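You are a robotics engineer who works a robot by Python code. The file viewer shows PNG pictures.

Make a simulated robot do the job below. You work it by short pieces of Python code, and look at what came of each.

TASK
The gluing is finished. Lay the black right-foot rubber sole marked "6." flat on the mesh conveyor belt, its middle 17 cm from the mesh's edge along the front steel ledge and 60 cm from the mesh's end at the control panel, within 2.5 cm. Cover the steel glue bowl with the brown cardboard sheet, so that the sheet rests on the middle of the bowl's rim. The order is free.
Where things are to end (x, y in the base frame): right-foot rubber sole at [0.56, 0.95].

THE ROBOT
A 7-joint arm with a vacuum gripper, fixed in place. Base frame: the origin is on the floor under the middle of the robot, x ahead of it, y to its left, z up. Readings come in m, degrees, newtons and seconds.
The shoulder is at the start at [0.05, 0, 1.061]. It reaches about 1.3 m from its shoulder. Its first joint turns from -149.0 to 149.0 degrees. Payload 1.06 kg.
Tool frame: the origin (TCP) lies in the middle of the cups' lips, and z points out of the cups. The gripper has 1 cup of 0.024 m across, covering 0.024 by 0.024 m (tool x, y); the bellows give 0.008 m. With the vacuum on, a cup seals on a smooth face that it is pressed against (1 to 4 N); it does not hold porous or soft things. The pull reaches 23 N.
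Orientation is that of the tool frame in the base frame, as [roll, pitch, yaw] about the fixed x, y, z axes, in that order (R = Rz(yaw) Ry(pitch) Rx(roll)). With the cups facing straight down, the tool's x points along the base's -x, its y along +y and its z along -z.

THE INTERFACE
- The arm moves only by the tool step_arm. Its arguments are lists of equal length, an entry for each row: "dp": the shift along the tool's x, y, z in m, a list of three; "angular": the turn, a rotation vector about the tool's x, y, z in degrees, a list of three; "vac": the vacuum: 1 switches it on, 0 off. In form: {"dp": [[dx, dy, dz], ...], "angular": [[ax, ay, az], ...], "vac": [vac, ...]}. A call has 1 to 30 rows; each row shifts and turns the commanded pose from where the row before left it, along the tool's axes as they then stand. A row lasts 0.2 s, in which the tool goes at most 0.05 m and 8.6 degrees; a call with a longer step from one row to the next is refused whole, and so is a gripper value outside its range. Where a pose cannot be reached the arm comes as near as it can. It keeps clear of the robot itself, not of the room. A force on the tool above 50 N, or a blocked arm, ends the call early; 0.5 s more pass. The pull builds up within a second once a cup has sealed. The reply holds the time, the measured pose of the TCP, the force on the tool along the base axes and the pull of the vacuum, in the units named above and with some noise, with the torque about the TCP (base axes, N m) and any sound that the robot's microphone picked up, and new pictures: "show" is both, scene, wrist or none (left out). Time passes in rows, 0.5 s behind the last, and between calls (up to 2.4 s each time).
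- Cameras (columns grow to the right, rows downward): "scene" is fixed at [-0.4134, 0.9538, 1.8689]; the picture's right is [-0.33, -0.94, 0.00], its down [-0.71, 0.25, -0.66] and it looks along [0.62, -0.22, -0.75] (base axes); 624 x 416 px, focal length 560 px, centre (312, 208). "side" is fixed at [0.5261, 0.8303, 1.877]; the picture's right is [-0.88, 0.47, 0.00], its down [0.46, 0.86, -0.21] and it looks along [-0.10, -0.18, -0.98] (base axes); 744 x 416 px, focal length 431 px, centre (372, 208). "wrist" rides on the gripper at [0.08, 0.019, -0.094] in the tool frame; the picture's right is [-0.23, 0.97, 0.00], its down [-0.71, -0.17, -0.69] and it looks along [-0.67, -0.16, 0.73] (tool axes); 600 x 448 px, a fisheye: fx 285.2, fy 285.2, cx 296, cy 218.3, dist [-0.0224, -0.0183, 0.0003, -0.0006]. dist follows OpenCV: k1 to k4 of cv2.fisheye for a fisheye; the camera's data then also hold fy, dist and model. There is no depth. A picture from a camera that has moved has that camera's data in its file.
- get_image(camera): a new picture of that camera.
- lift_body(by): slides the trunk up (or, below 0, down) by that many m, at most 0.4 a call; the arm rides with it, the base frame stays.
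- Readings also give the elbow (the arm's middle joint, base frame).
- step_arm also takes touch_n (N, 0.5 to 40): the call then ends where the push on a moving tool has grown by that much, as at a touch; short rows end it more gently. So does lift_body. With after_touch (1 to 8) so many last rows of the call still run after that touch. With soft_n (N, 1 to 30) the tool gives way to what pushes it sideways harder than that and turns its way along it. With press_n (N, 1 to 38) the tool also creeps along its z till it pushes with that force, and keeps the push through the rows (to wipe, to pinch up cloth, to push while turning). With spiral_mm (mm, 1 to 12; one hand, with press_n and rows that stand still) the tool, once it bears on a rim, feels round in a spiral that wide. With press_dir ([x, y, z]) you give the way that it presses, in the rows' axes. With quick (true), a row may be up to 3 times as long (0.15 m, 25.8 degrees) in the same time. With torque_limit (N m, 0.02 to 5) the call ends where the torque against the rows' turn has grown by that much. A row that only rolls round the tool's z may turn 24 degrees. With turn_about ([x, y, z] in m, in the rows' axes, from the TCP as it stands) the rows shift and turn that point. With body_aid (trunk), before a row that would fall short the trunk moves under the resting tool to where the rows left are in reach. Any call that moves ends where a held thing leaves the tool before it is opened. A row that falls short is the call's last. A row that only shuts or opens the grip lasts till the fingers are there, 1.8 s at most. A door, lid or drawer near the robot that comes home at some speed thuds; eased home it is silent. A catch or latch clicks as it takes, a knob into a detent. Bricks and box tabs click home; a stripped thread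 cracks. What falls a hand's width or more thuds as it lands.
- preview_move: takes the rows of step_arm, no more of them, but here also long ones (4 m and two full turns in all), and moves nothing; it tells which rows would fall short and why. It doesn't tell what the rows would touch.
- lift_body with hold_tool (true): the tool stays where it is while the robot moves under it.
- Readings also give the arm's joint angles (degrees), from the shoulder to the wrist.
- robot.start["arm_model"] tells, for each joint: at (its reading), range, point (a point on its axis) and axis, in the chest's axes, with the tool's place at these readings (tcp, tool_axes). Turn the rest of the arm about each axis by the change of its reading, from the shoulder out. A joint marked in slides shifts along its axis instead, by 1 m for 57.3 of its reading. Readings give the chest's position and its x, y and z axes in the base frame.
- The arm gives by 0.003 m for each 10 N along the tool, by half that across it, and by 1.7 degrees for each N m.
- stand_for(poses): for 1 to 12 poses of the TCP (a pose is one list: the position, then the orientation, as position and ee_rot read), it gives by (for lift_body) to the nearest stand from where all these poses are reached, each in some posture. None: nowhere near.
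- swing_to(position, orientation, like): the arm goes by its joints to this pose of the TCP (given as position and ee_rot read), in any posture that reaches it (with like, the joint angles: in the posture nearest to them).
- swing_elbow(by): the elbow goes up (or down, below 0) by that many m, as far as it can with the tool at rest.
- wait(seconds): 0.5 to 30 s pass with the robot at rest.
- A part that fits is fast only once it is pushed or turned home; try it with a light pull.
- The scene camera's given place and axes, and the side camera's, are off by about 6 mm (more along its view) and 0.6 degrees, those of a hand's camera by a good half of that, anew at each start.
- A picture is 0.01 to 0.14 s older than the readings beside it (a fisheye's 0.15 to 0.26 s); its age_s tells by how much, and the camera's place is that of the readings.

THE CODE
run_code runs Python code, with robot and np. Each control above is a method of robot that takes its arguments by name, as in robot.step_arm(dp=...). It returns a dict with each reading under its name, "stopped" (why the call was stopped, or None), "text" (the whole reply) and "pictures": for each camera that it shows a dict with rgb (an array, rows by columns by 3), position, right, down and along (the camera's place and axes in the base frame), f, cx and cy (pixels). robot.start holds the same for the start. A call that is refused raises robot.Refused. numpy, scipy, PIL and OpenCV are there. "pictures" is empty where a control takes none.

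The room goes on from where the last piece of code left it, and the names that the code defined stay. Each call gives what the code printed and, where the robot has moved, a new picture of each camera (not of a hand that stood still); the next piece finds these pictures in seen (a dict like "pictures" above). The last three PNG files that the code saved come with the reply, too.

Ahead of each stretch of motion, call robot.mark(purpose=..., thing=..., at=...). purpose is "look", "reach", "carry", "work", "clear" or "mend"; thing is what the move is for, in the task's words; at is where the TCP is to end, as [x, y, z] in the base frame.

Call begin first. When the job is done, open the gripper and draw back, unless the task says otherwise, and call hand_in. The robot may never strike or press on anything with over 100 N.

Request:
begin()

```text
The code runs in /workdir/runs/start0.
clock: 0.0
position: [-0.0361, 0.5695, 1.0257]
ee_rot: [180.0, 0.0, 180.0]
ft_force: [-0.3, 0.2, -0.8]
torque: [-0.01, 0.02, 0.02]
pull: 0.0
joint angles: [-98.6, 105.4, 3.3, 3.3, 0.0, -105.4, 98.6]
elbow: [-0.0241, 0.4732, 1.189]
trunk travel left (down, up): [-0.556, 0.154]
chest position: [0.0002, 0.0002, 1.0608]
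chest axes: [[1.0, 0.0004, 0.0001], [-0.0004, 1.0, -0.0001], [-0.0001, 0.0001, 1.0]]
at 0 s; pictures: scene, wrist, side
```

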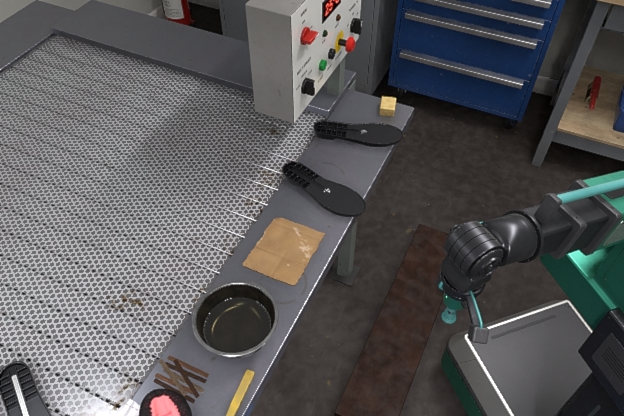

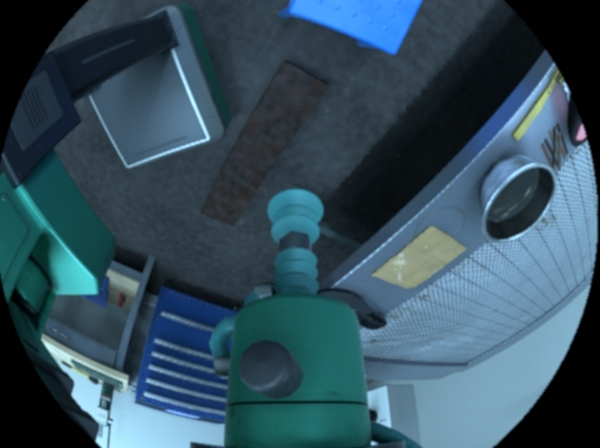

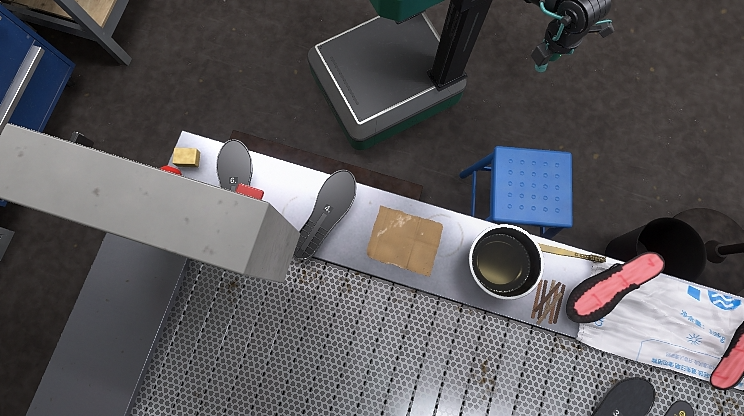

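```python
import cv2, json
from PIL import Image
print({k:v for k,v in robot.start.items() if k not in('pictures',)})
P=robot.start['pictures']
for k,v in P.items():
    print(k,{a:b for a,b in v.items() if a!='rgb'})
def crop(img,box,s,name):
    x0,y0,x1,y1=box
    im=cv2.resize(np.asarray(img)[y0:y1,x0:x1],None,fx=s,fy=s,interpolation=cv2.INTER_CUBIC)
    Image.fromarray(im).save(name)
crop(P['scene']['rgb'],(230,70,430,240),6,'a.png')
crop(P['side']['rgb'],(150,110,390,290),5,'b.png')
crop(P['side']['rgb'],(350,180,610,350),5,'c.png')
```

```text
{'stopped': None, 'text': 'clock: 0.0\nposition: [-0.0361, 0.5695, 1.0257]\nee_rot: [180.0, 0.0, 180.0]\nft_force: [-0.3, 0.2, -0.8]\ntorque: [-0.01, 0.02, 0.02]\npull: 0.0\njoint angles: [-98.6, 105.4, 3.3, 3.3, 0.0, -105.4, 98.6]\nelbow: [-0.0241, 0.4732, 1.189]\ntrunk travel left (down, up): [-0.556, 0.154]\nchest position: [0.0002, 0.0002, 1.0608]\nchest axes: [[1.0, 0.0004, 0.0001], [-0.0004, 1.0, -0.0001], [-0.0001, 0.0001, 1.0]]', 'clock': 0.0, 'position': [-0.0361, 0.5695, 1.0257], 'ee_rot': [180.0, 0.0, 180.0], 'ft_force': [-0.3, 0.2, -0.8], 'torque': [-0.01, 0.02, 0.02], 'pull': 0.0, 'joint angles': [-98.6, 105.4, 3.3, 3.3, 0.0, -105.4, 98.6], 'elbow': [-0.0241, 0.4732, 1.189], 'trunk travel left (down, up)': [-0.556, 0.154], 'chest position': [0.0002, 0.0002, 1.0608], 'chest axes': [[1.0, 0.0004, 0.0001], [-0.0004, 1.0, -0.0001], [-0.0001, 0.0001, 1.0]], 'arm_model': {'at': [-98.62, 105.37, 3.35, 3.35, 0.0, -105.37, 98.59], 'range': [[-147.0, 147.0], [38.0, 138.0], [0.0, 18.0], [0.0, 18.0], [-164.0, 164.0], [-115.0, 115.0], [-172.0, 172.0]], 'point': [[0.0501, -0.0001, -0.1299], [0.0501, -0.0002, 0.0001], [-0.0104, 0.3987, 0.1111], [-0.0217, 0.4735, 0.1319], [-0.0217, 0.4735, 0.1319], [-0.0362, 0.5688, 0.1584], [-0.0362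, 0.5689, 0.0934]], 'axis': [[-0.0001, 0.0001, -1.0], [0.9887, 0.1499, -0.0001], [-0.1445, 0.9533, 0.2652], [-0.1445, 0.9533, 0.2652], [-0.1445, 0.9533, 0.2652], [0.9887, 0.1499, 0.0], [-0.0001, 0.0002, -1.0]], 'slides': [False, False, True, True, False, False, False], 'tcp': [-0.0362, 0.5689, -0.0346], 'tool_axes': [[-1.0, -0.0004, 0.0001], [-0.0004, 1.0, 0.0002], [-0.0001, 0.0002, -1.0]]}}
scene {'position': array([-0.4134,  0.9538,  1.8689]), 'right': array([-0.333 , -0.9429,  0.    ]), 'down': array([-0.7083,  0.2501, -0.6601]), 'along': array([ 0.6225, -0.2198, -0.7511]), 'f': 560.5, 'cx': 312.0, 'cy': 208.0, 'age_s': 0.039}
wrist {'position': array([-0.1163,  0.5886,  1.1212]), 'right': array([ 0.2343,  0.9721, -0.001 ]), 'down': array([ 0.7092, -0.1702,  0.6842]), 'along': array([ 0.665 , -0.161 , -0.7293]), 'f': 285.2, 'cx': 296.0, 'cy': 218.3, 'fy': 285.2, 'dist': array([-0.0224, -0.0183,  0.0003, -0.0006]), 'model': 'fisheye', 'age_s': 0.207}
side {'position': array([0.5261, 0.8303, 1.877 ]), 'right': array([-0.8835,  0.4684,  0.    ]), 'down': array([ 0.4582,  0.8644, -0.2071]), 'along': array([-0.097 , -0.183 , -0.9783]), 'f': 430.8, 'cx': 372.0, 'cy': 208.0, 'age_s': 0.034}
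at 0 s; pictures: a.png, b.png, c.png
```

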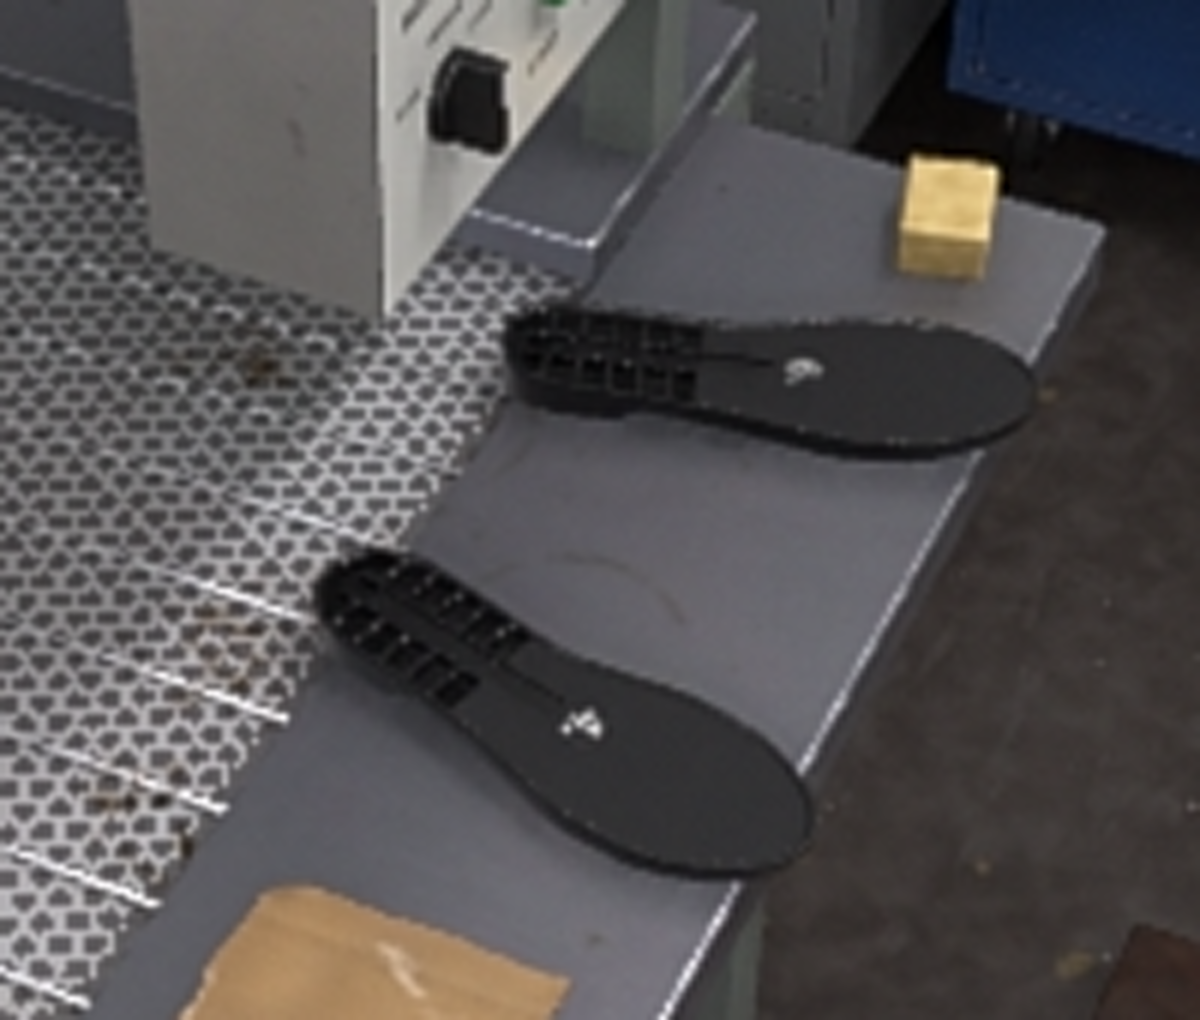

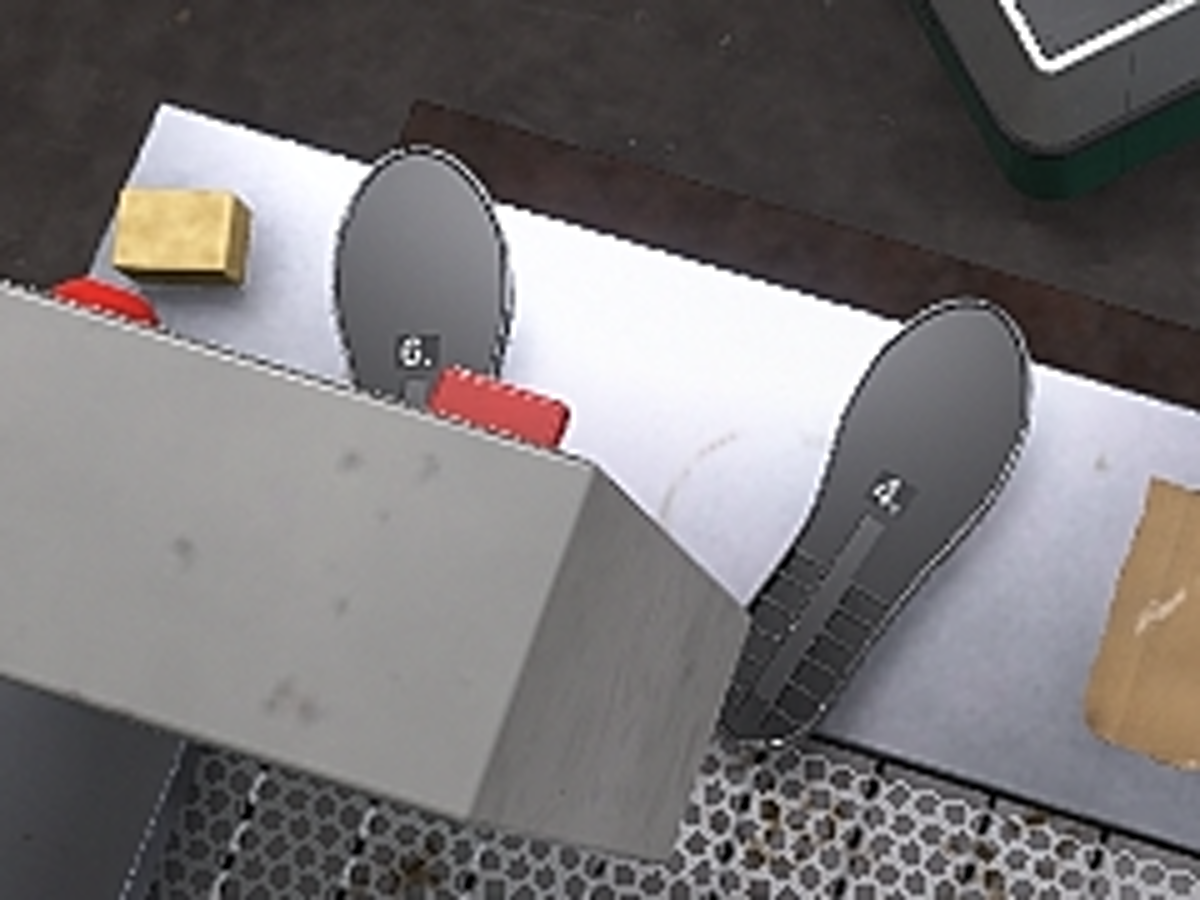

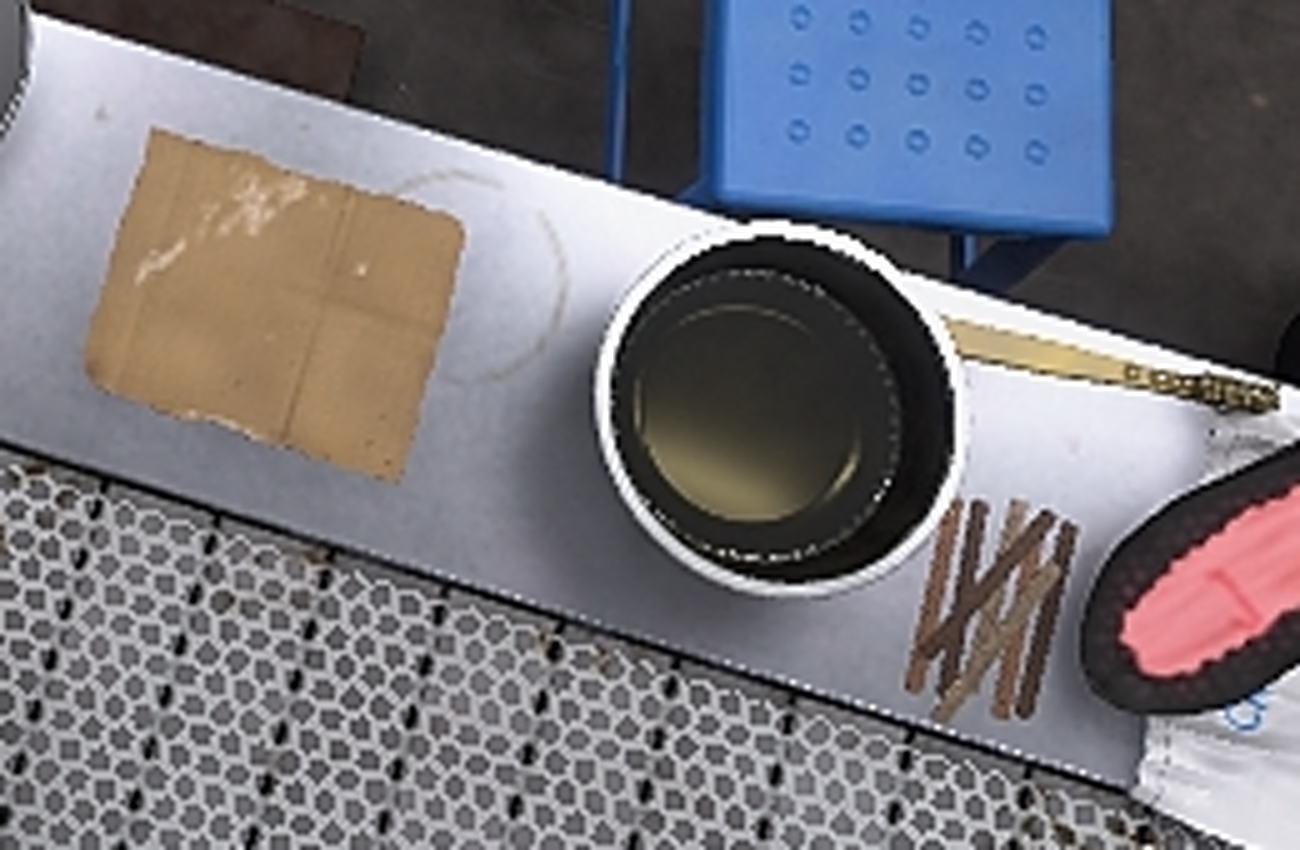

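```python
def ray(c,u,v):
    if c.get('model')=='fisheye':
        K=np.array([[c['f'],0,c['cx']],[0,c['fy'],c['cy']],[0,0,1.]])
        x=(u-c['cx'])/c['f']; y=(v-c['cy'])/c['fy']
        rd=np.hypot(x,y); th=rd; k=c['dist']
        for _ in range(30):
            th=rd/(1+k[0]*th**2+k[1]*th**4+k[2]*th**6+k[3]*th**8)
        s=np.sin(th)/max(rd,1e-9)
        d=x*s*np.array(c['right'])+y*s*np.array(c['down'])+np.cos(th)*np.array(c['along'])
    else:
        d=(u-c['cx'])/c['f']*np.array(c['right'])+(v-c['cy'])/c['f']*np.array(c['down'])+np.array(c['along'])
    return np.array(c['position'],float),d/np.linalg.norm(d)
def proj(c,p):
    q=np.array(p,float)-c['position']
    x,y,z=q@c['right'],q@c['down'],q@c['along']
    if c.get('model')=='fisheye':
        r=np.hypot(x,y); th=np.arctan2(r,z); k=c['dist']
        rd=th*(1+k[0]*th**2+k[1]*th**4+k[2]*th**6+k[3]*th**8)
        return np.array([c['cx']+c['f']*rd*x/r,c['cy']+c['fy']*rd*y/r])
    return np.array([c['cx']+c['f']*x/z,c['cy']+c['f']*y/z])
def onz(c,u,v,z):
    o,d=ray(c,u,v); return o+d*(z-o[2])/d[2]
def tri(*obs):
    A=np.zeros((3,3));b=np.zeros(3);R=[]
    for c,(u,v) in obs:
        o,d=ray(c,u,v);M=np.eye(3)-np.outer(d,d);A+=M;b+=M@o;R.append((o,M))
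    p=np.linalg.solve(A,b)
    return p.round(4),[round(float(np.linalg.norm(M@(p-o))),4) for o,M in R]
S=P['scene'];D=P['side'];W0=P['wrist']
a=lambda X,Y:(230+X/6,70+Y/6)
b=lambda X,Y:(150+X/5,110+Y/5)
c_=lambda X,Y:(350+X/5,180+Y/5)
print('ledge corner',tri((S,a(1103,230)),(D,b(162,103))))
print('6',tri((S,a(803,371)),(D,b(415,352))))
print('4',tri((S,a(583,724)),(D,b(888,494))))
print('card corner',tri((S,a(570,980)),(D,c_(152,128))))
crop(S['rgb'],(180,200,350,370),6,'a.png')
crop(S['rgb'],(220,0,400,140),6,'b.png')
crop(W0['rgb'],(340,120,600,340),4,'c.png')
```

```text
ledge corner (array([0.7703, 0.2004, 0.78  ]), [0.0041, 0.0041])
6 (array([0.7042, 0.3969, 0.7952]), [0.003, 0.003])
4 (array([0.5208, 0.5791, 0.7948]), [0.0027, 0.0027])
card corner (array([0.3958, 0.6322, 0.7846]), [0.0017, 0.0017])
at 0 s; pictures: a.png, b.png, c.png
```

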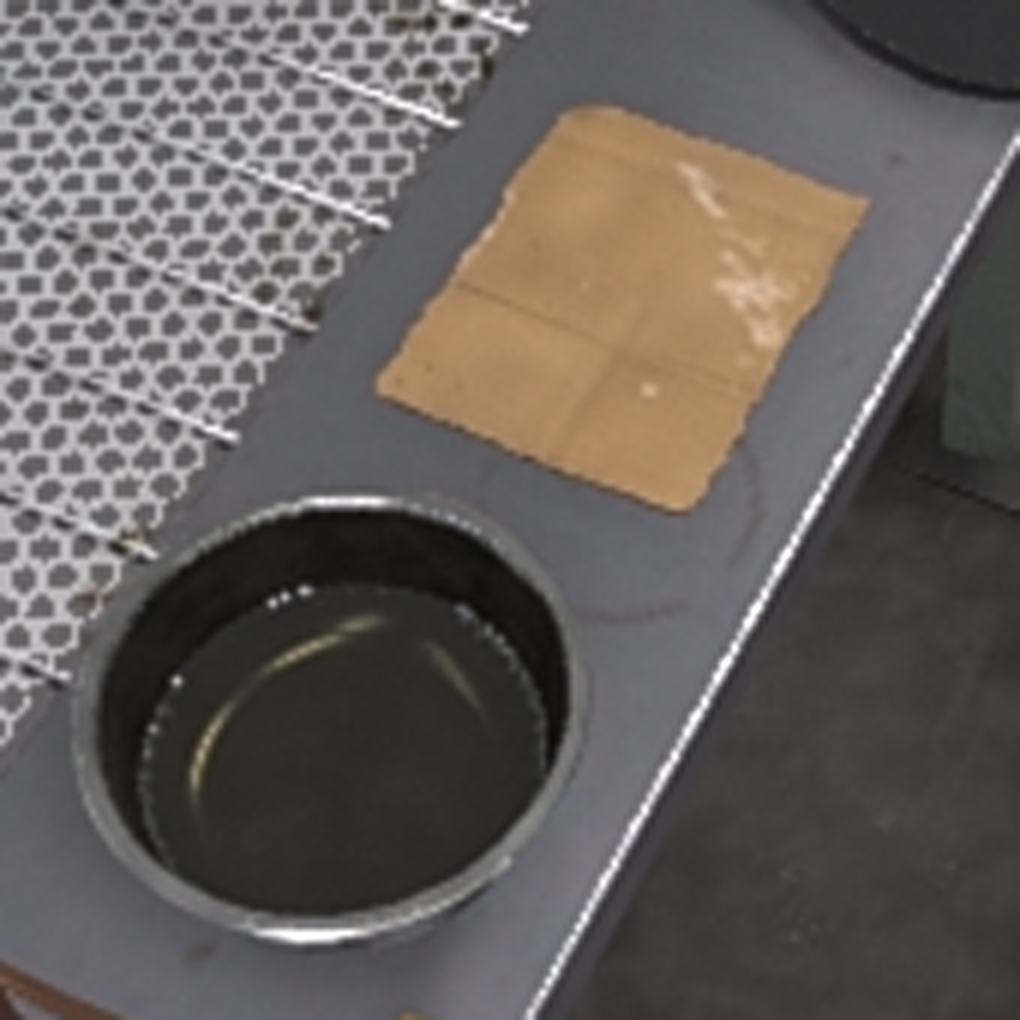

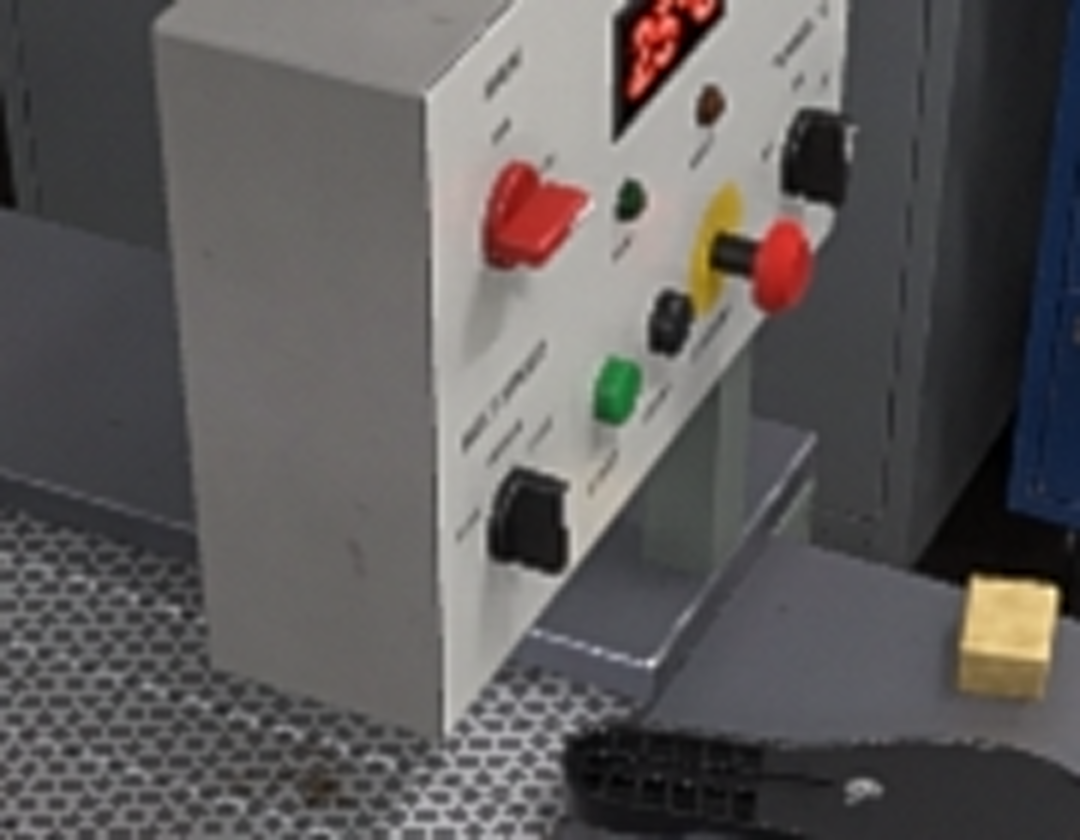

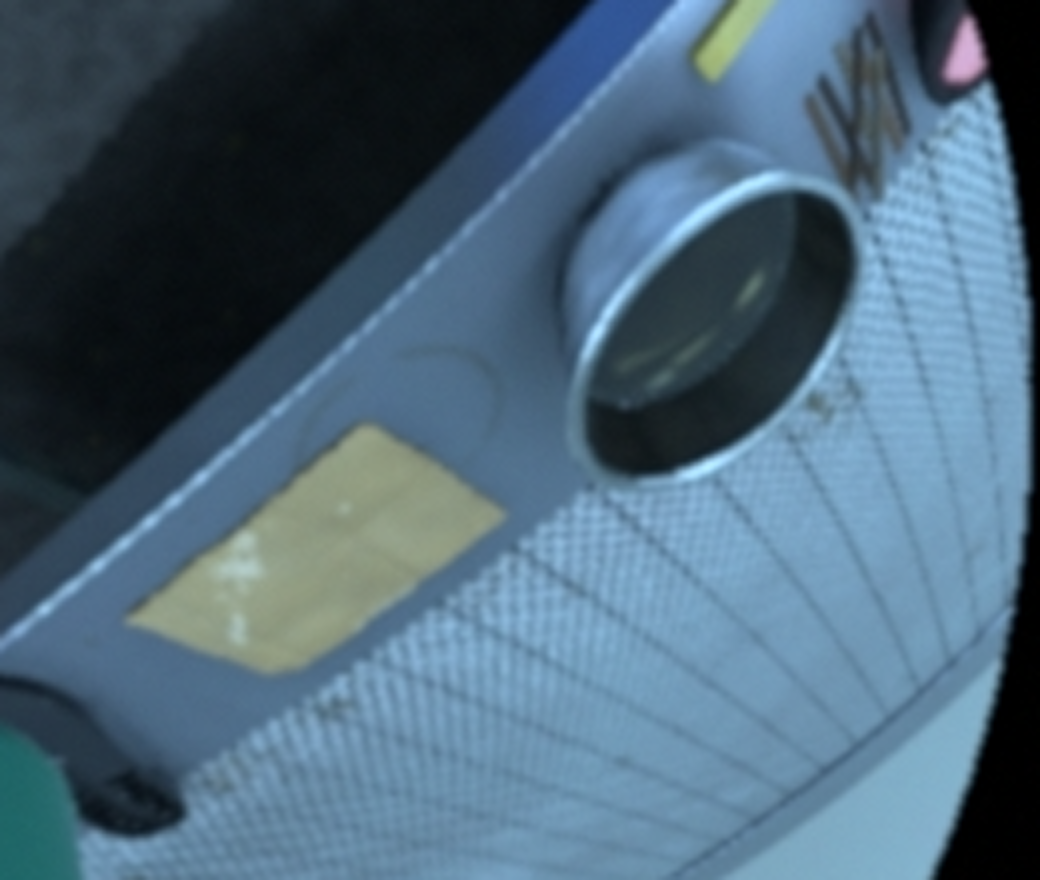

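```python
a2=lambda X,Y:(180+X/6,200+Y/6)
b2=lambda X,Y:(220+X/6,0+Y/6)
w2=lambda X,Y:(340+X/4,120+Y/4)
for n,s,d,w in [('c1',(870,201),(152,128),(125,623)),('c3',(374,389),(400,483),(509,516)),('dot',(650,389),(361,269),(344,508))]:
    print(n,tri((S,a2(*s)),(D,c_(*d))),tri((S,a2(*s)),(D,c_(*d)),(W0,w2(*w))),tri((D,c_(*d)),(W0,w2(*w))))
print('panel top front corner',tri((S,b2(427,97)),(D,b(594,463))))
print('panel top back corner',tri((S,b2(157,35)),(D,b(470,820))))
print('panel bottom front corner',tri((S,b2(445,738)),(D,b(750,615))))
print('panel bottom back corner',tri((S,b2(212,665)),(D,b(668,862))))
print('red knob',tri((S,b2(585,200)),(D,b(445,370))))
print('estop',tri((S,b2(785,265)),(D,b(105,305))))
from scipy.optimize import least_squares
rimS=[a2(*p) for p in [(340,491),(588,690),(320,946),(72,740),(150,565),(520,560),(520,860),(140,880)]]
rimD=[c_(*p) for p in [(775,220),(966,410),(790,599),(593,400),(648,275),(910,280),(915,540),(650,540)]]
rimW=[w2(*p) for p in [(780,168),(866,260),(640,488),(565,420),(655,255),(790,405)]]
def rimres(x,sets):
    r=[]
    for c,pts in sets:
        for p in pts: r.append(np.linalg.norm(onz(c,*p,x[2])[:2]-x[:2])-x[3])
    return r
for sets in ([(S,rimS),(D,rimD)],[(S,rimS),(D,rimD),(W0,rimW)],[(D,rimD),(W0,rimW)]):
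    r=least_squares(rimres,[0.2,0.9,0.85,0.08],args=(sets,));print(r.x.round(4),np.round(r.fun,4))
# ortho views
def ortho(c,z,x0=0.0,x1=1.0,y0=0.15,y1=1.15,res=0.001):
    xs=np.arange(x0,x1,res);ys=np.arange(y1,y0,-res)
    X,Y=np.meshgrid(xs,ys);Q=np.stack([X,Y,np.full_like(X,z)],-1)-c['position']
    x,y,zz=Q@c['right'],Q@c['down'],Q@c['along']
    if c.get('model')=='fisheye':
        r=np.hypot(x,y); th=np.arctan2(r,zz); k=c['dist']
        rd=th*(1+k[0]*th**2+k[1]*th**4+k[2]*th**6+k[3]*th**8)
        u=c['cx']+c['f']*rd*x/r;v=c['cy']+c['fy']*rd*y/r
    else:
        u=c['cx']+c['f']*x/zz;v=c['cy']+c['f']*y/zz
    im=cv2.remap(np.ascontiguousarray(c['rgb']),(u-.5).astype('f4'),(v-.5).astype('f4'),cv2.INTER_CUBIC)
    return im
def grid(im,x0,y1,res,step=0.1):
    im=im.copy();h,w=im.shape[:2]
    for x in np.arange(np.ceil(x0/step-1e-6)*step,x0+w*res,step):
        u=int(round((x-x0)/res));cv2.line(im,(u,0),(u,h),(0,255,0),1);cv2.putText(im,'%.2f'%x,(u+2,12),0,0.45,(255,255,0),1)
    for y in np.arange(np.floor(y1/step+1e-6)*step,y1-h*res,-step):
        v=int(round((y1-y)/res));cv2.line(im,(0,v),(w,v),(0,255,0),1);cv2.putText(im,'%.2f'%y,(2,v-2),0,0.45,(255,255,0),1)
    return im
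Image.fromarray(grid(ortho(S,0.782),0,1.15,0.001)).save('a.png')
Image.fromarray(grid(ortho(D,0.782),0,1.15,0.001)).save('b.png')
```

```text
c1 (array([0.3957, 0.6322, 0.784 ]), [0.0017, 0.0017]) (array([0.3962, 0.6309, 0.7804]), [0.0028, 0.0016, 0.0016]) (array([0.395 , 0.6296, 0.78  ]), [0.0, 0.0])
c3 (array([0.3717, 0.8504, 0.784 ]), [0.001, 0.001]) (array([0.3715, 0.8508, 0.7808]), [0.0022, 0.0014, 0.0021]) (array([0.3704, 0.8506, 0.7796]), [0.0012, 0.0012])
dot (array([0.3359, 0.7471, 0.7834]), [0.0015, 0.0015]) (array([0.3359, 0.7469, 0.7789]), [0.0029, 0.0018, 0.0021]) (array([0.3344, 0.7461, 0.7777]), [0.0009, 0.0009])
panel top front corner (array([0.5945, 0.641 , 1.266 ]), [0.0022, 0.0022])
panel top back corner (array([0.6695, 0.7168, 1.2633]), [0.0017, 0.0017])
panel bottom front corner (array([0.5962, 0.6414, 0.9815]), [0.0019, 0.0019])
panel bottom back corner (array([0.6704, 0.7181, 0.9831]), [0.0022, 0.0022])
red knob (array([0.633 , 0.5676, 1.1905]), [0.0039, 0.0039])
estop (array([0.7616, 0.4283, 1.0569]), [0.0038, 0.0038])
[0.2024 0.9037 0.8444 0.0889] [ 0.0001 -0.0017  0.0006  0.0015  0.0027 -0.0042 -0.0001 -0.0003  0.0032
 -0.0007 -0.0008  0.0008 -0.0002  0.0023 -0.004   0.0007]
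[0.2016 0.9043 0.8424 0.089 ] [ 0.0023 -0.0015 -0.0013  0.0014  0.0042 -0.0026 -0.0014 -0.0016  0.0036
 -0.0009 -0.001   0.0013  0.0004  0.0024 -0.0044  0.0009  0.0037  0.0047
 -0.0025 -0.0004 -0.0033 -0.0042]
[0.2003 0.9035 0.8425 0.0889] [ 0.0023 -0.0017  0.0004  0.002  -0.0001  0.0009 -0.0039  0.0024  0.0026
  0.005  -0.0016 -0.0008 -0.0046 -0.003 ]
at 0 s; pictures: a.png, b.png
```

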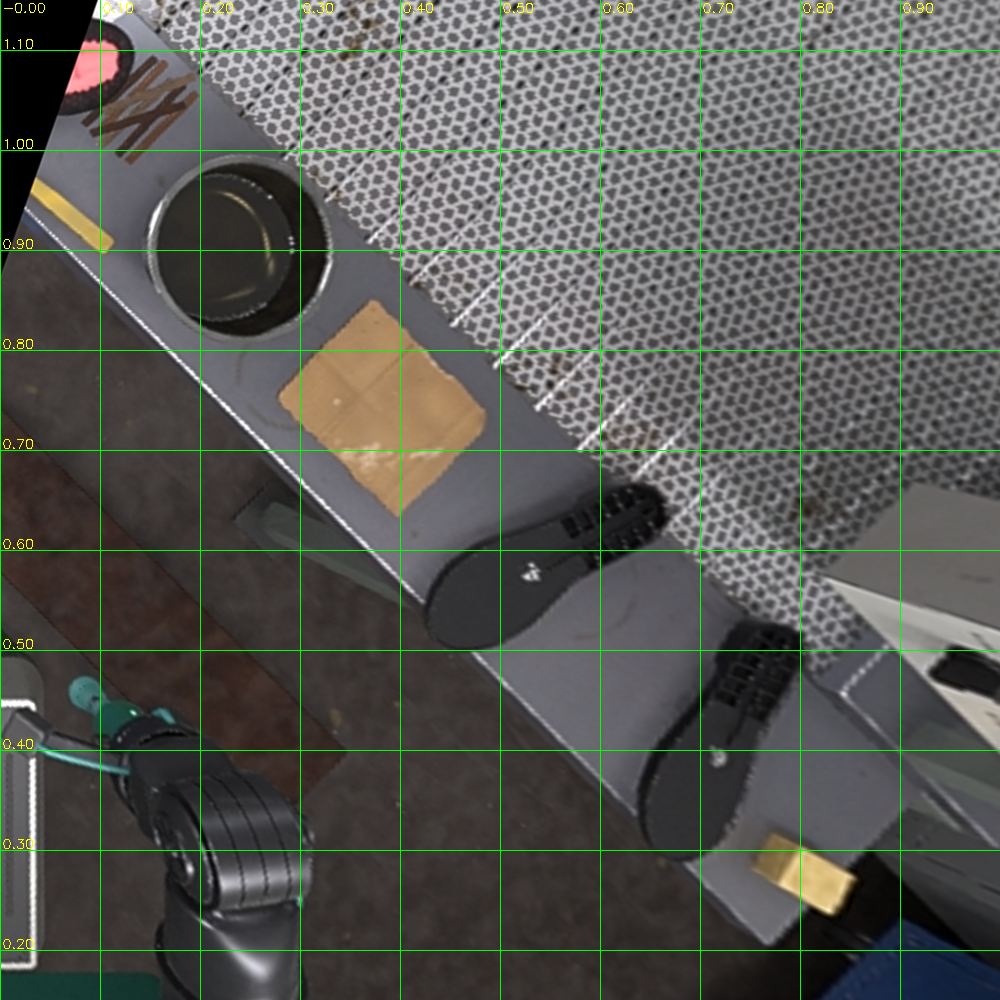

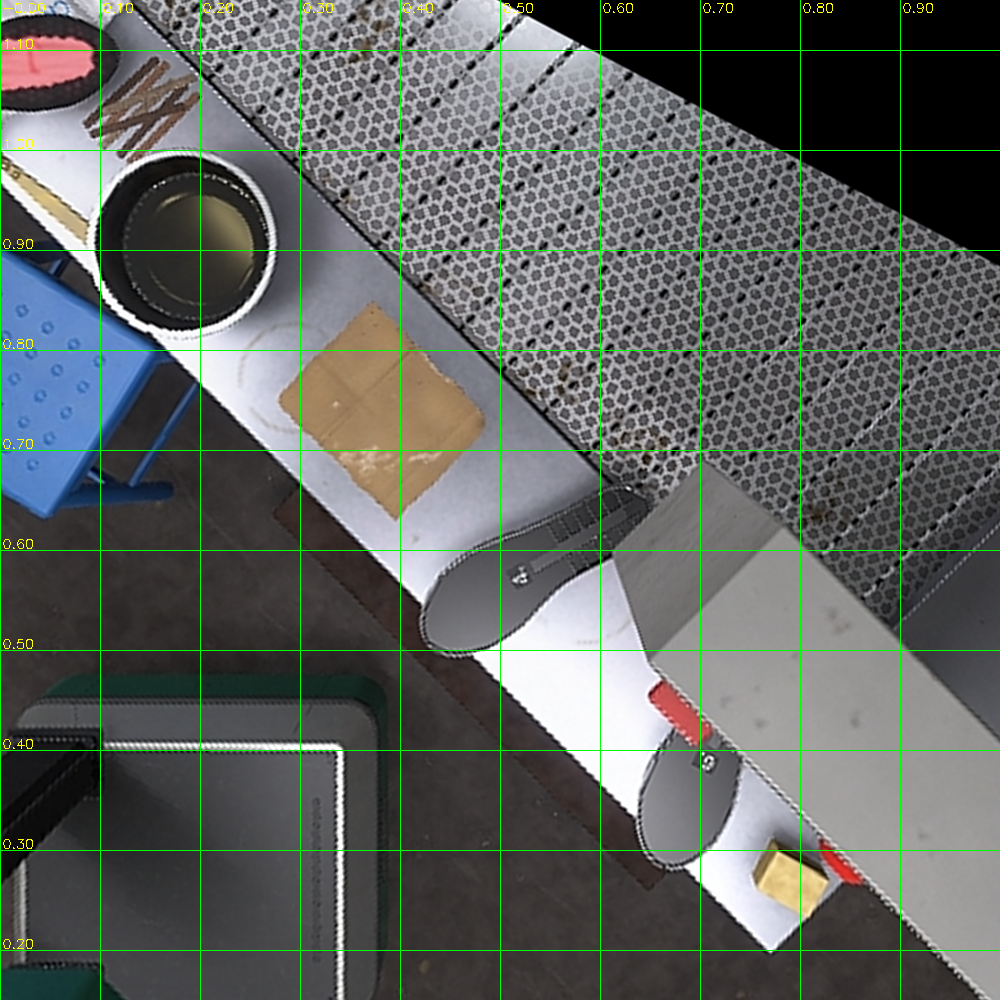

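```python
def overlay(c,box,s,pts,name,circ=[]):
    x0,y0,x1,y1=box
    im=cv2.resize(np.asarray(c['rgb'])[y0:y1,x0:x1],None,fx=s,fy=s,interpolation=cv2.INTER_CUBIC)
    im=(255*(im/255.)**0.7).astype('u1').copy()
    for p in pts:
        q=(proj(c,p)-[x0,y0])*s; cv2.circle(im,(int(q[0]),int(q[1])),3,(255,0,0),-1)
    for p,r in circ:
        q=(proj(c,p)-[x0,y0])*s; d=(np.array(p)-c['position'])@c['along']
        cv2.circle(im,(int(q[0]),int(q[1])),int(r*c['f']/d*s),(0,255,0),1)
    Image.fromarray(im).save(name)
tcp=np.array(robot.start['position']); wr=tcp+[0,0,0.193]
pts=[tcp,wr,tcp+[0,0,0.128],W0['position'],robot.start['elbow']]
overlay(S,(420,170,624,360),5,pts,'a.png',[(wr,0.05)])
overlay(D,(500,0,640,90),8,pts,'b.png',[(wr,0.05)])
overlay(D,(560,230,744,416),5,[],'c.png')
```

```text
at 0 s; pictures: a.png, b.png, c.png
```

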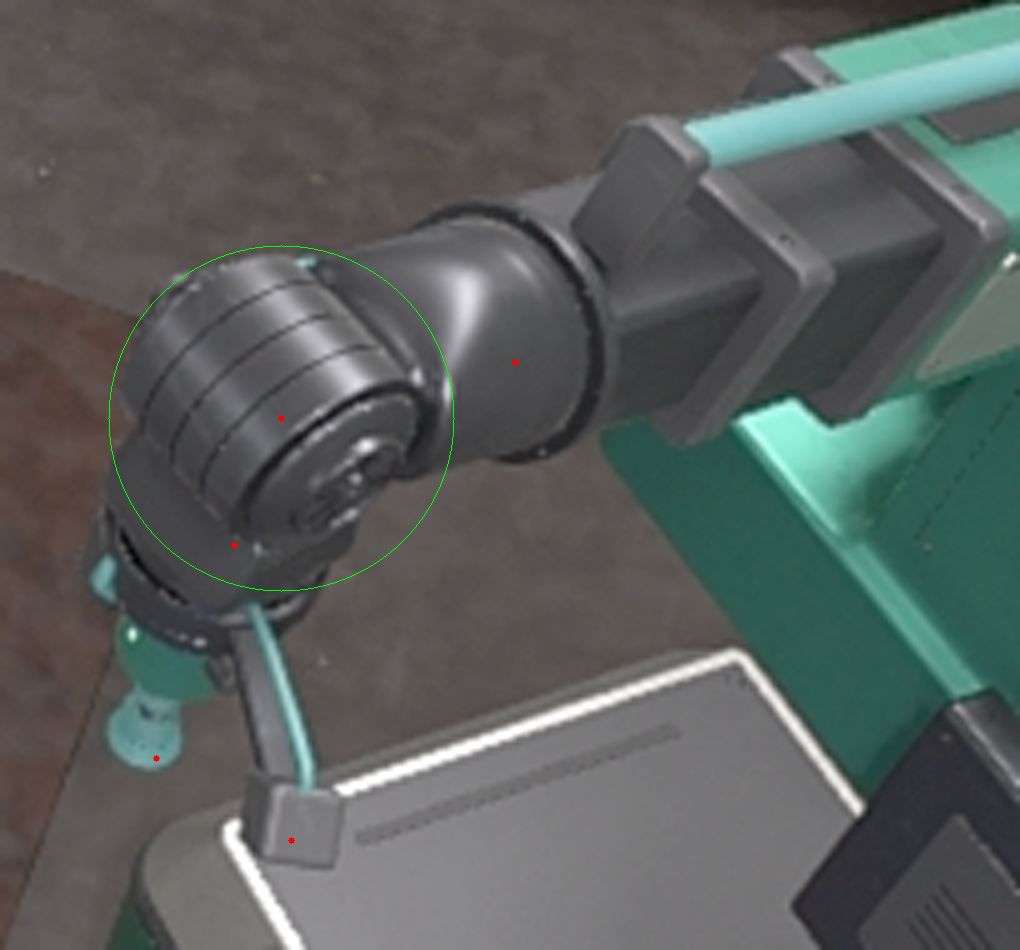

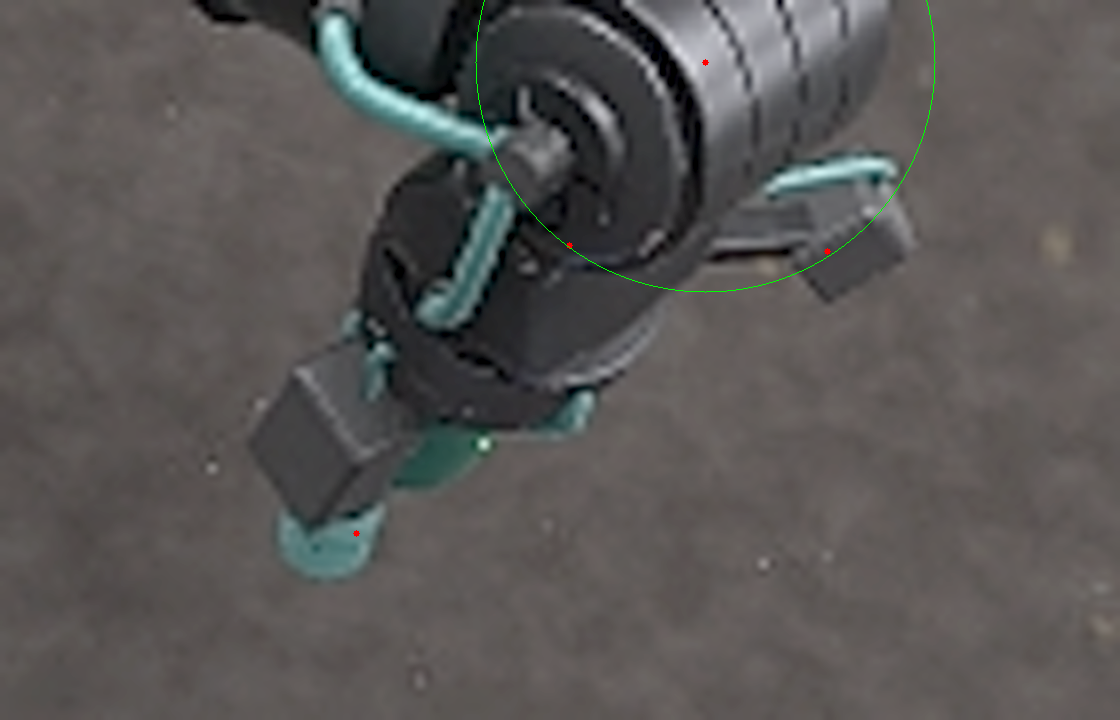

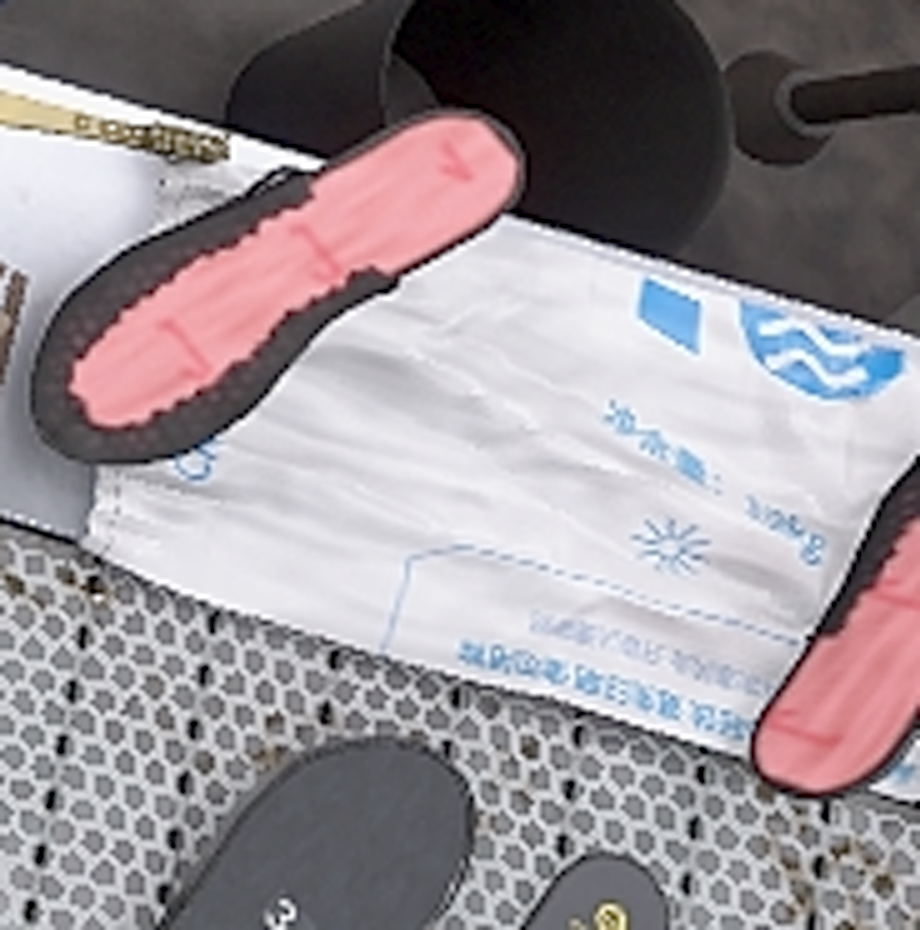

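```python
def avg(cam,n=6):
    L=[robot.get_image(camera=cam)['pictures'][cam] for _ in range(n)]
    c=dict(L[-1]); c['rgb']=np.mean([l['rgb'].astype(float) for l in L],0).round().astype('u1'); return c
S=avg('scene');D=avg('side')
def gam(im,g=0.6): return (255*(im/255.)**g).astype('u1')
def oview(cs,zs,x0,x1,y0,y1,res,name,step=0.05,g=0.6):
    ims=[grid(gam(ortho(c,z,x0,x1,y0,y1,res),g),x0,y1,res,step) for c,z in zip(cs,zs)]
    Image.fromarray(np.hstack(ims)).save(name)
oview([S,D],[0.795,0.795],0.58,0.86,0.24,0.58,0.0004,'a.png')
oview([S,D],[0.795,0.795],0.40,0.70,0.46,0.72,0.0004,'b.png')
oview([S,D],[0.783,0.783],0.25,0.52,0.60,0.88,0.0004,'c.png',g=1)
```

```text
at 0 s; pictures: a.png, b.png, c.png
```

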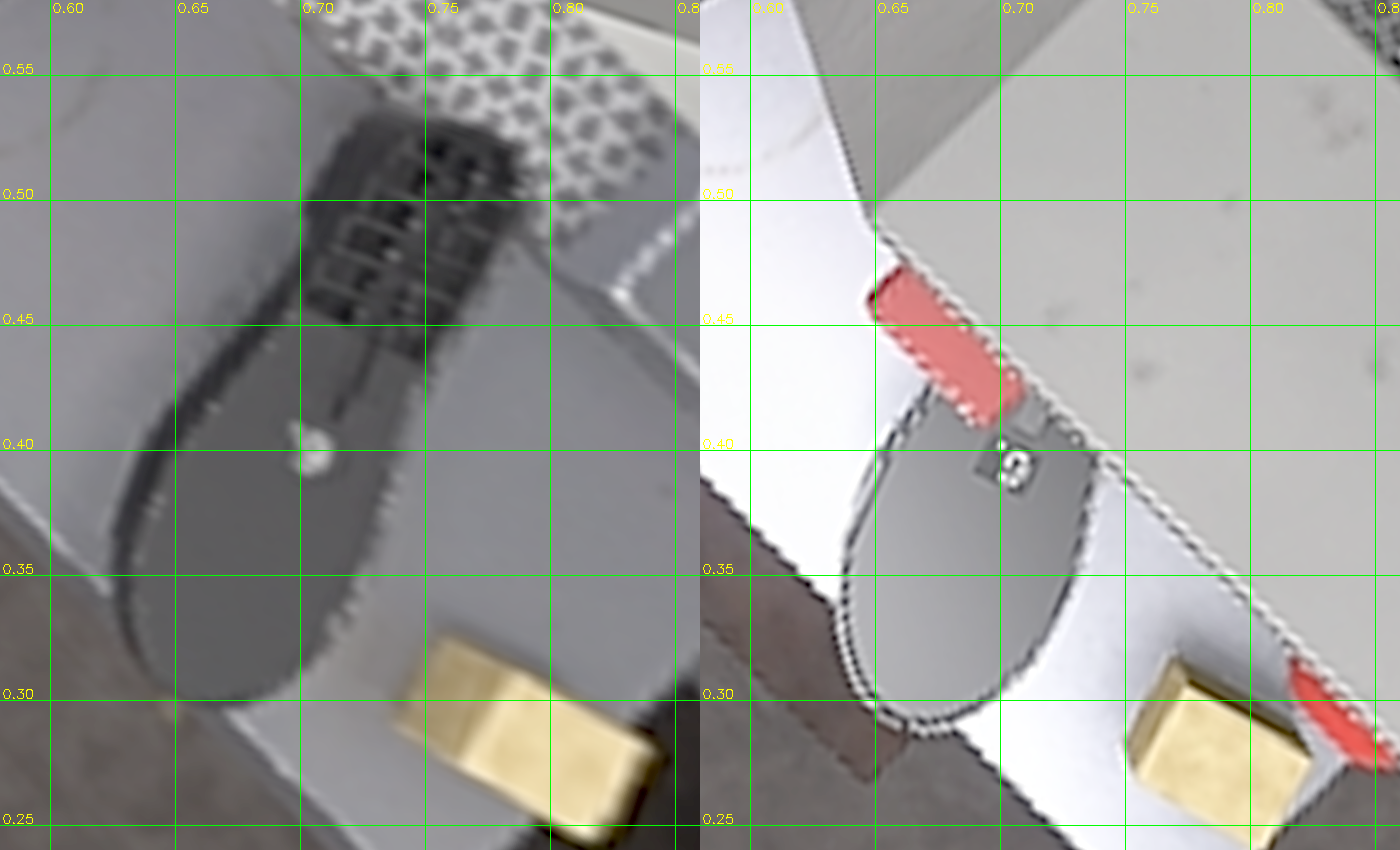

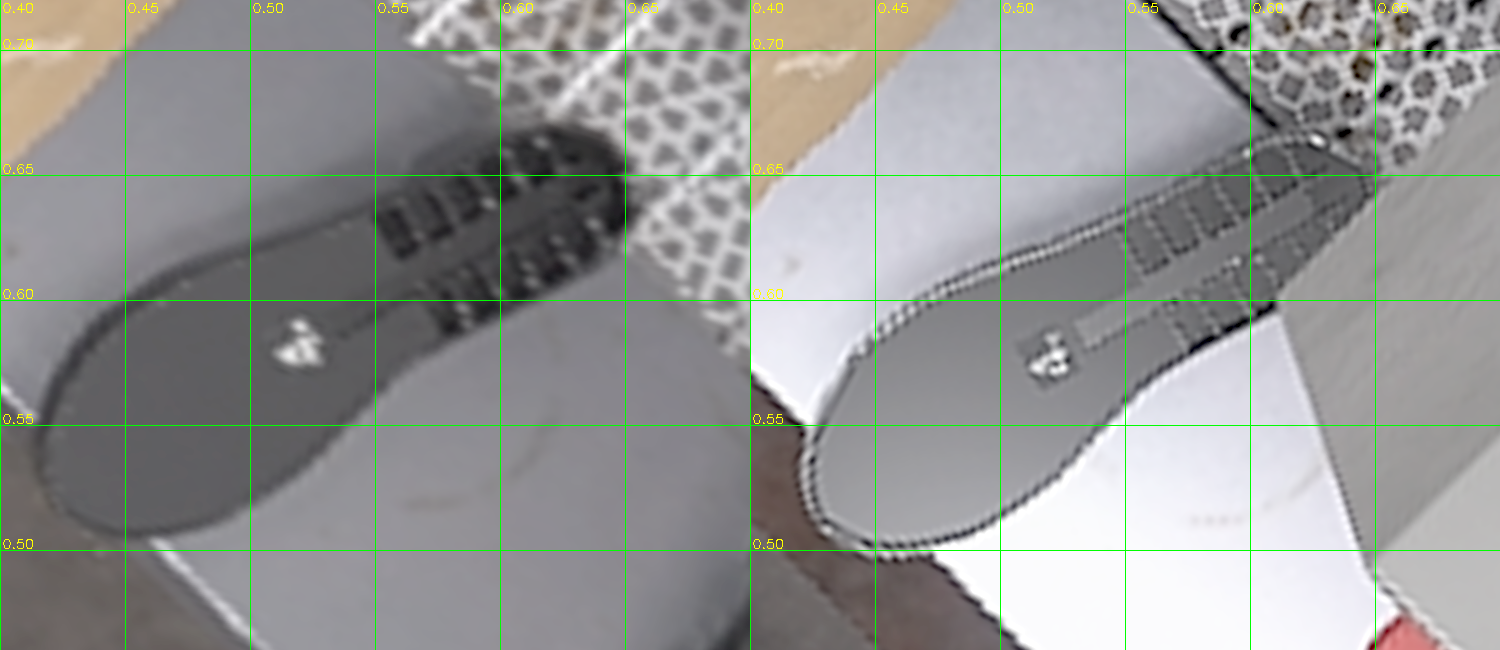

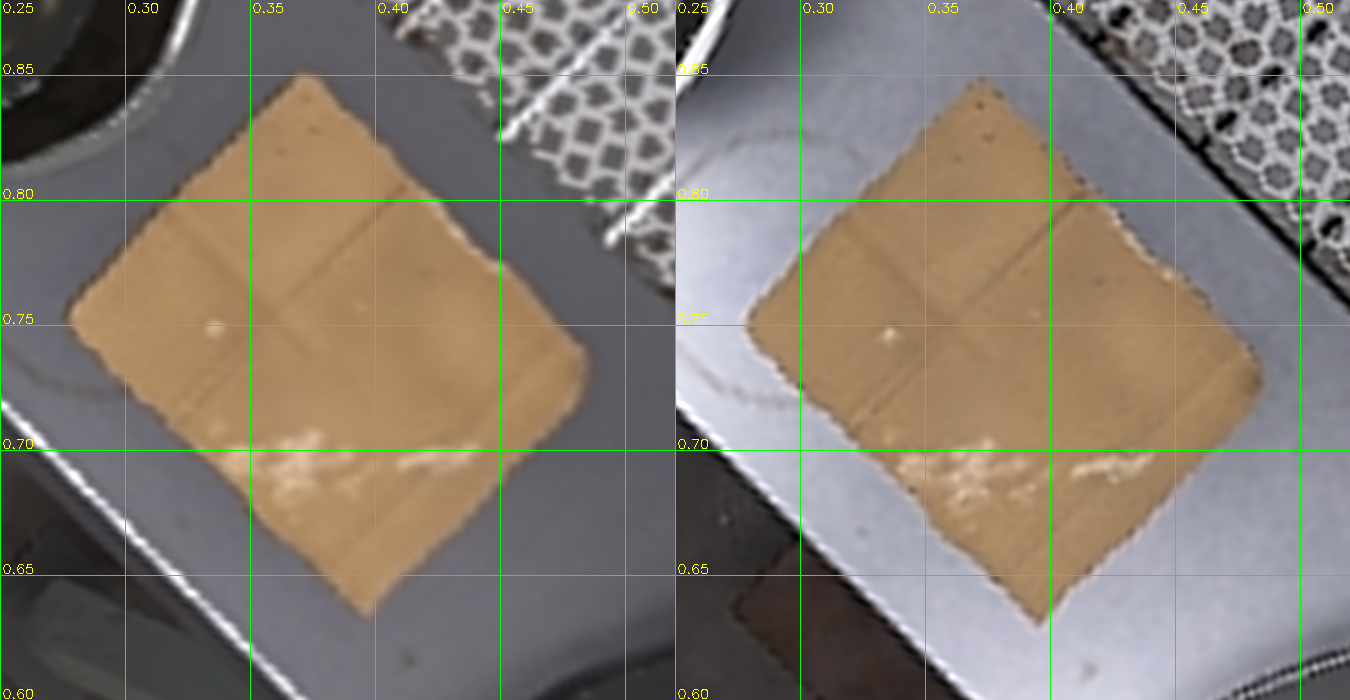

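```python
p1=onz(D,*b(594,463),1.265);p2=onz(D,*b(0,282),1.265);p3=onz(D,7,124,1.265)
u=(p3-p1)/np.linalg.norm(p3-p1);n=np.array([-u[1],u[0],0]);print(p1,p2,p3,u,n)
def onplane(c,uv,p,nn):
    o,d=ray(c,*uv);return o+d*((p-o)@nn)/(d@nn)
for nm,base,tip in [('estop',(716,250),(795,268)),('blk1',(515,520),(566,530)),('blk2',(803,157),(850,168)),('red',(507,215),(570,230)),('green',(608,388),(625,392))]:
    B=onplane(S,b2(*base),p1,n);T=onplane(S,b2(*tip),B,u);print(nm,B.round(3),T.round(3),round((T-B)@n,3))
# mesh edge / end
e1=onz(D,*c_(0,441),0.781);e2=onz(D,*c_(1135,792),0.781);ue=(e1-e2)/np.linalg.norm(e1-e2);ne=np.array([-ue[1],ue[0],0])
T=np.array([0.56,0.95,0.781]);print('edge',e1,e2,ue,(T-e1)@ne)
m=onz(S,*b2(650,697),0.78);print('cover foot',m,(m-T)@ue)
print('mesh stain',tri((S,(126,301)),(D,(484,374))))
from scipy.spatial.transform import Rotation as Rot
print(robot.stand_for(poses=[[0.70,0.39,0.79,180,0,180],[0.56,0.95,0.79,180,0,180],[0.383,0.741,0.78,180,0,180],[0.2,0.904,0.85,180,0,180]]))
oview([S,D],[0.775,0.775],0.35,0.80,0.70,1.15,0.0006,'a.png',g=1)
```

```text
[0.59440812 0.63833819 1.265     ] [0.72665511 0.50597408 1.265     ] [0.89294854 0.34196047 1.265     ] [ 0.70967263 -0.70453158  0.        ] [0.70453158 0.70967263 0.        ]
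estop [0.775 0.459 1.061] [0.749 0.433 1.062] -0.037
blk1 [0.633 0.6   1.052] [0.617 0.584 1.055] -0.022
blk2 [0.846 0.389 1.052] [0.83  0.372 1.052] -0.023
red [0.63  0.603 1.191] [0.612 0.585 1.192] -0.026
green [0.696 0.538 1.06 ] [0.69  0.532 1.06 ] -0.008
edge [0.5393177  0.73658129 0.781     ] [0.12735812 1.1477751  0.781     ] [ 0.70776429 -0.70644866  0.        ] 0.1656611251794803
cover foot [0.82097609 0.46561233 0.78      ] 0.5269045737953237
mesh stain (array([0.3697, 1.1199, 0.7717]), [0.0055, 0.0055])
{'stopped': None, 'text': 'by: None', 'by': None, 'pictures': {}}
at 0 s; pictures: scene, wrist, side, a.png
```

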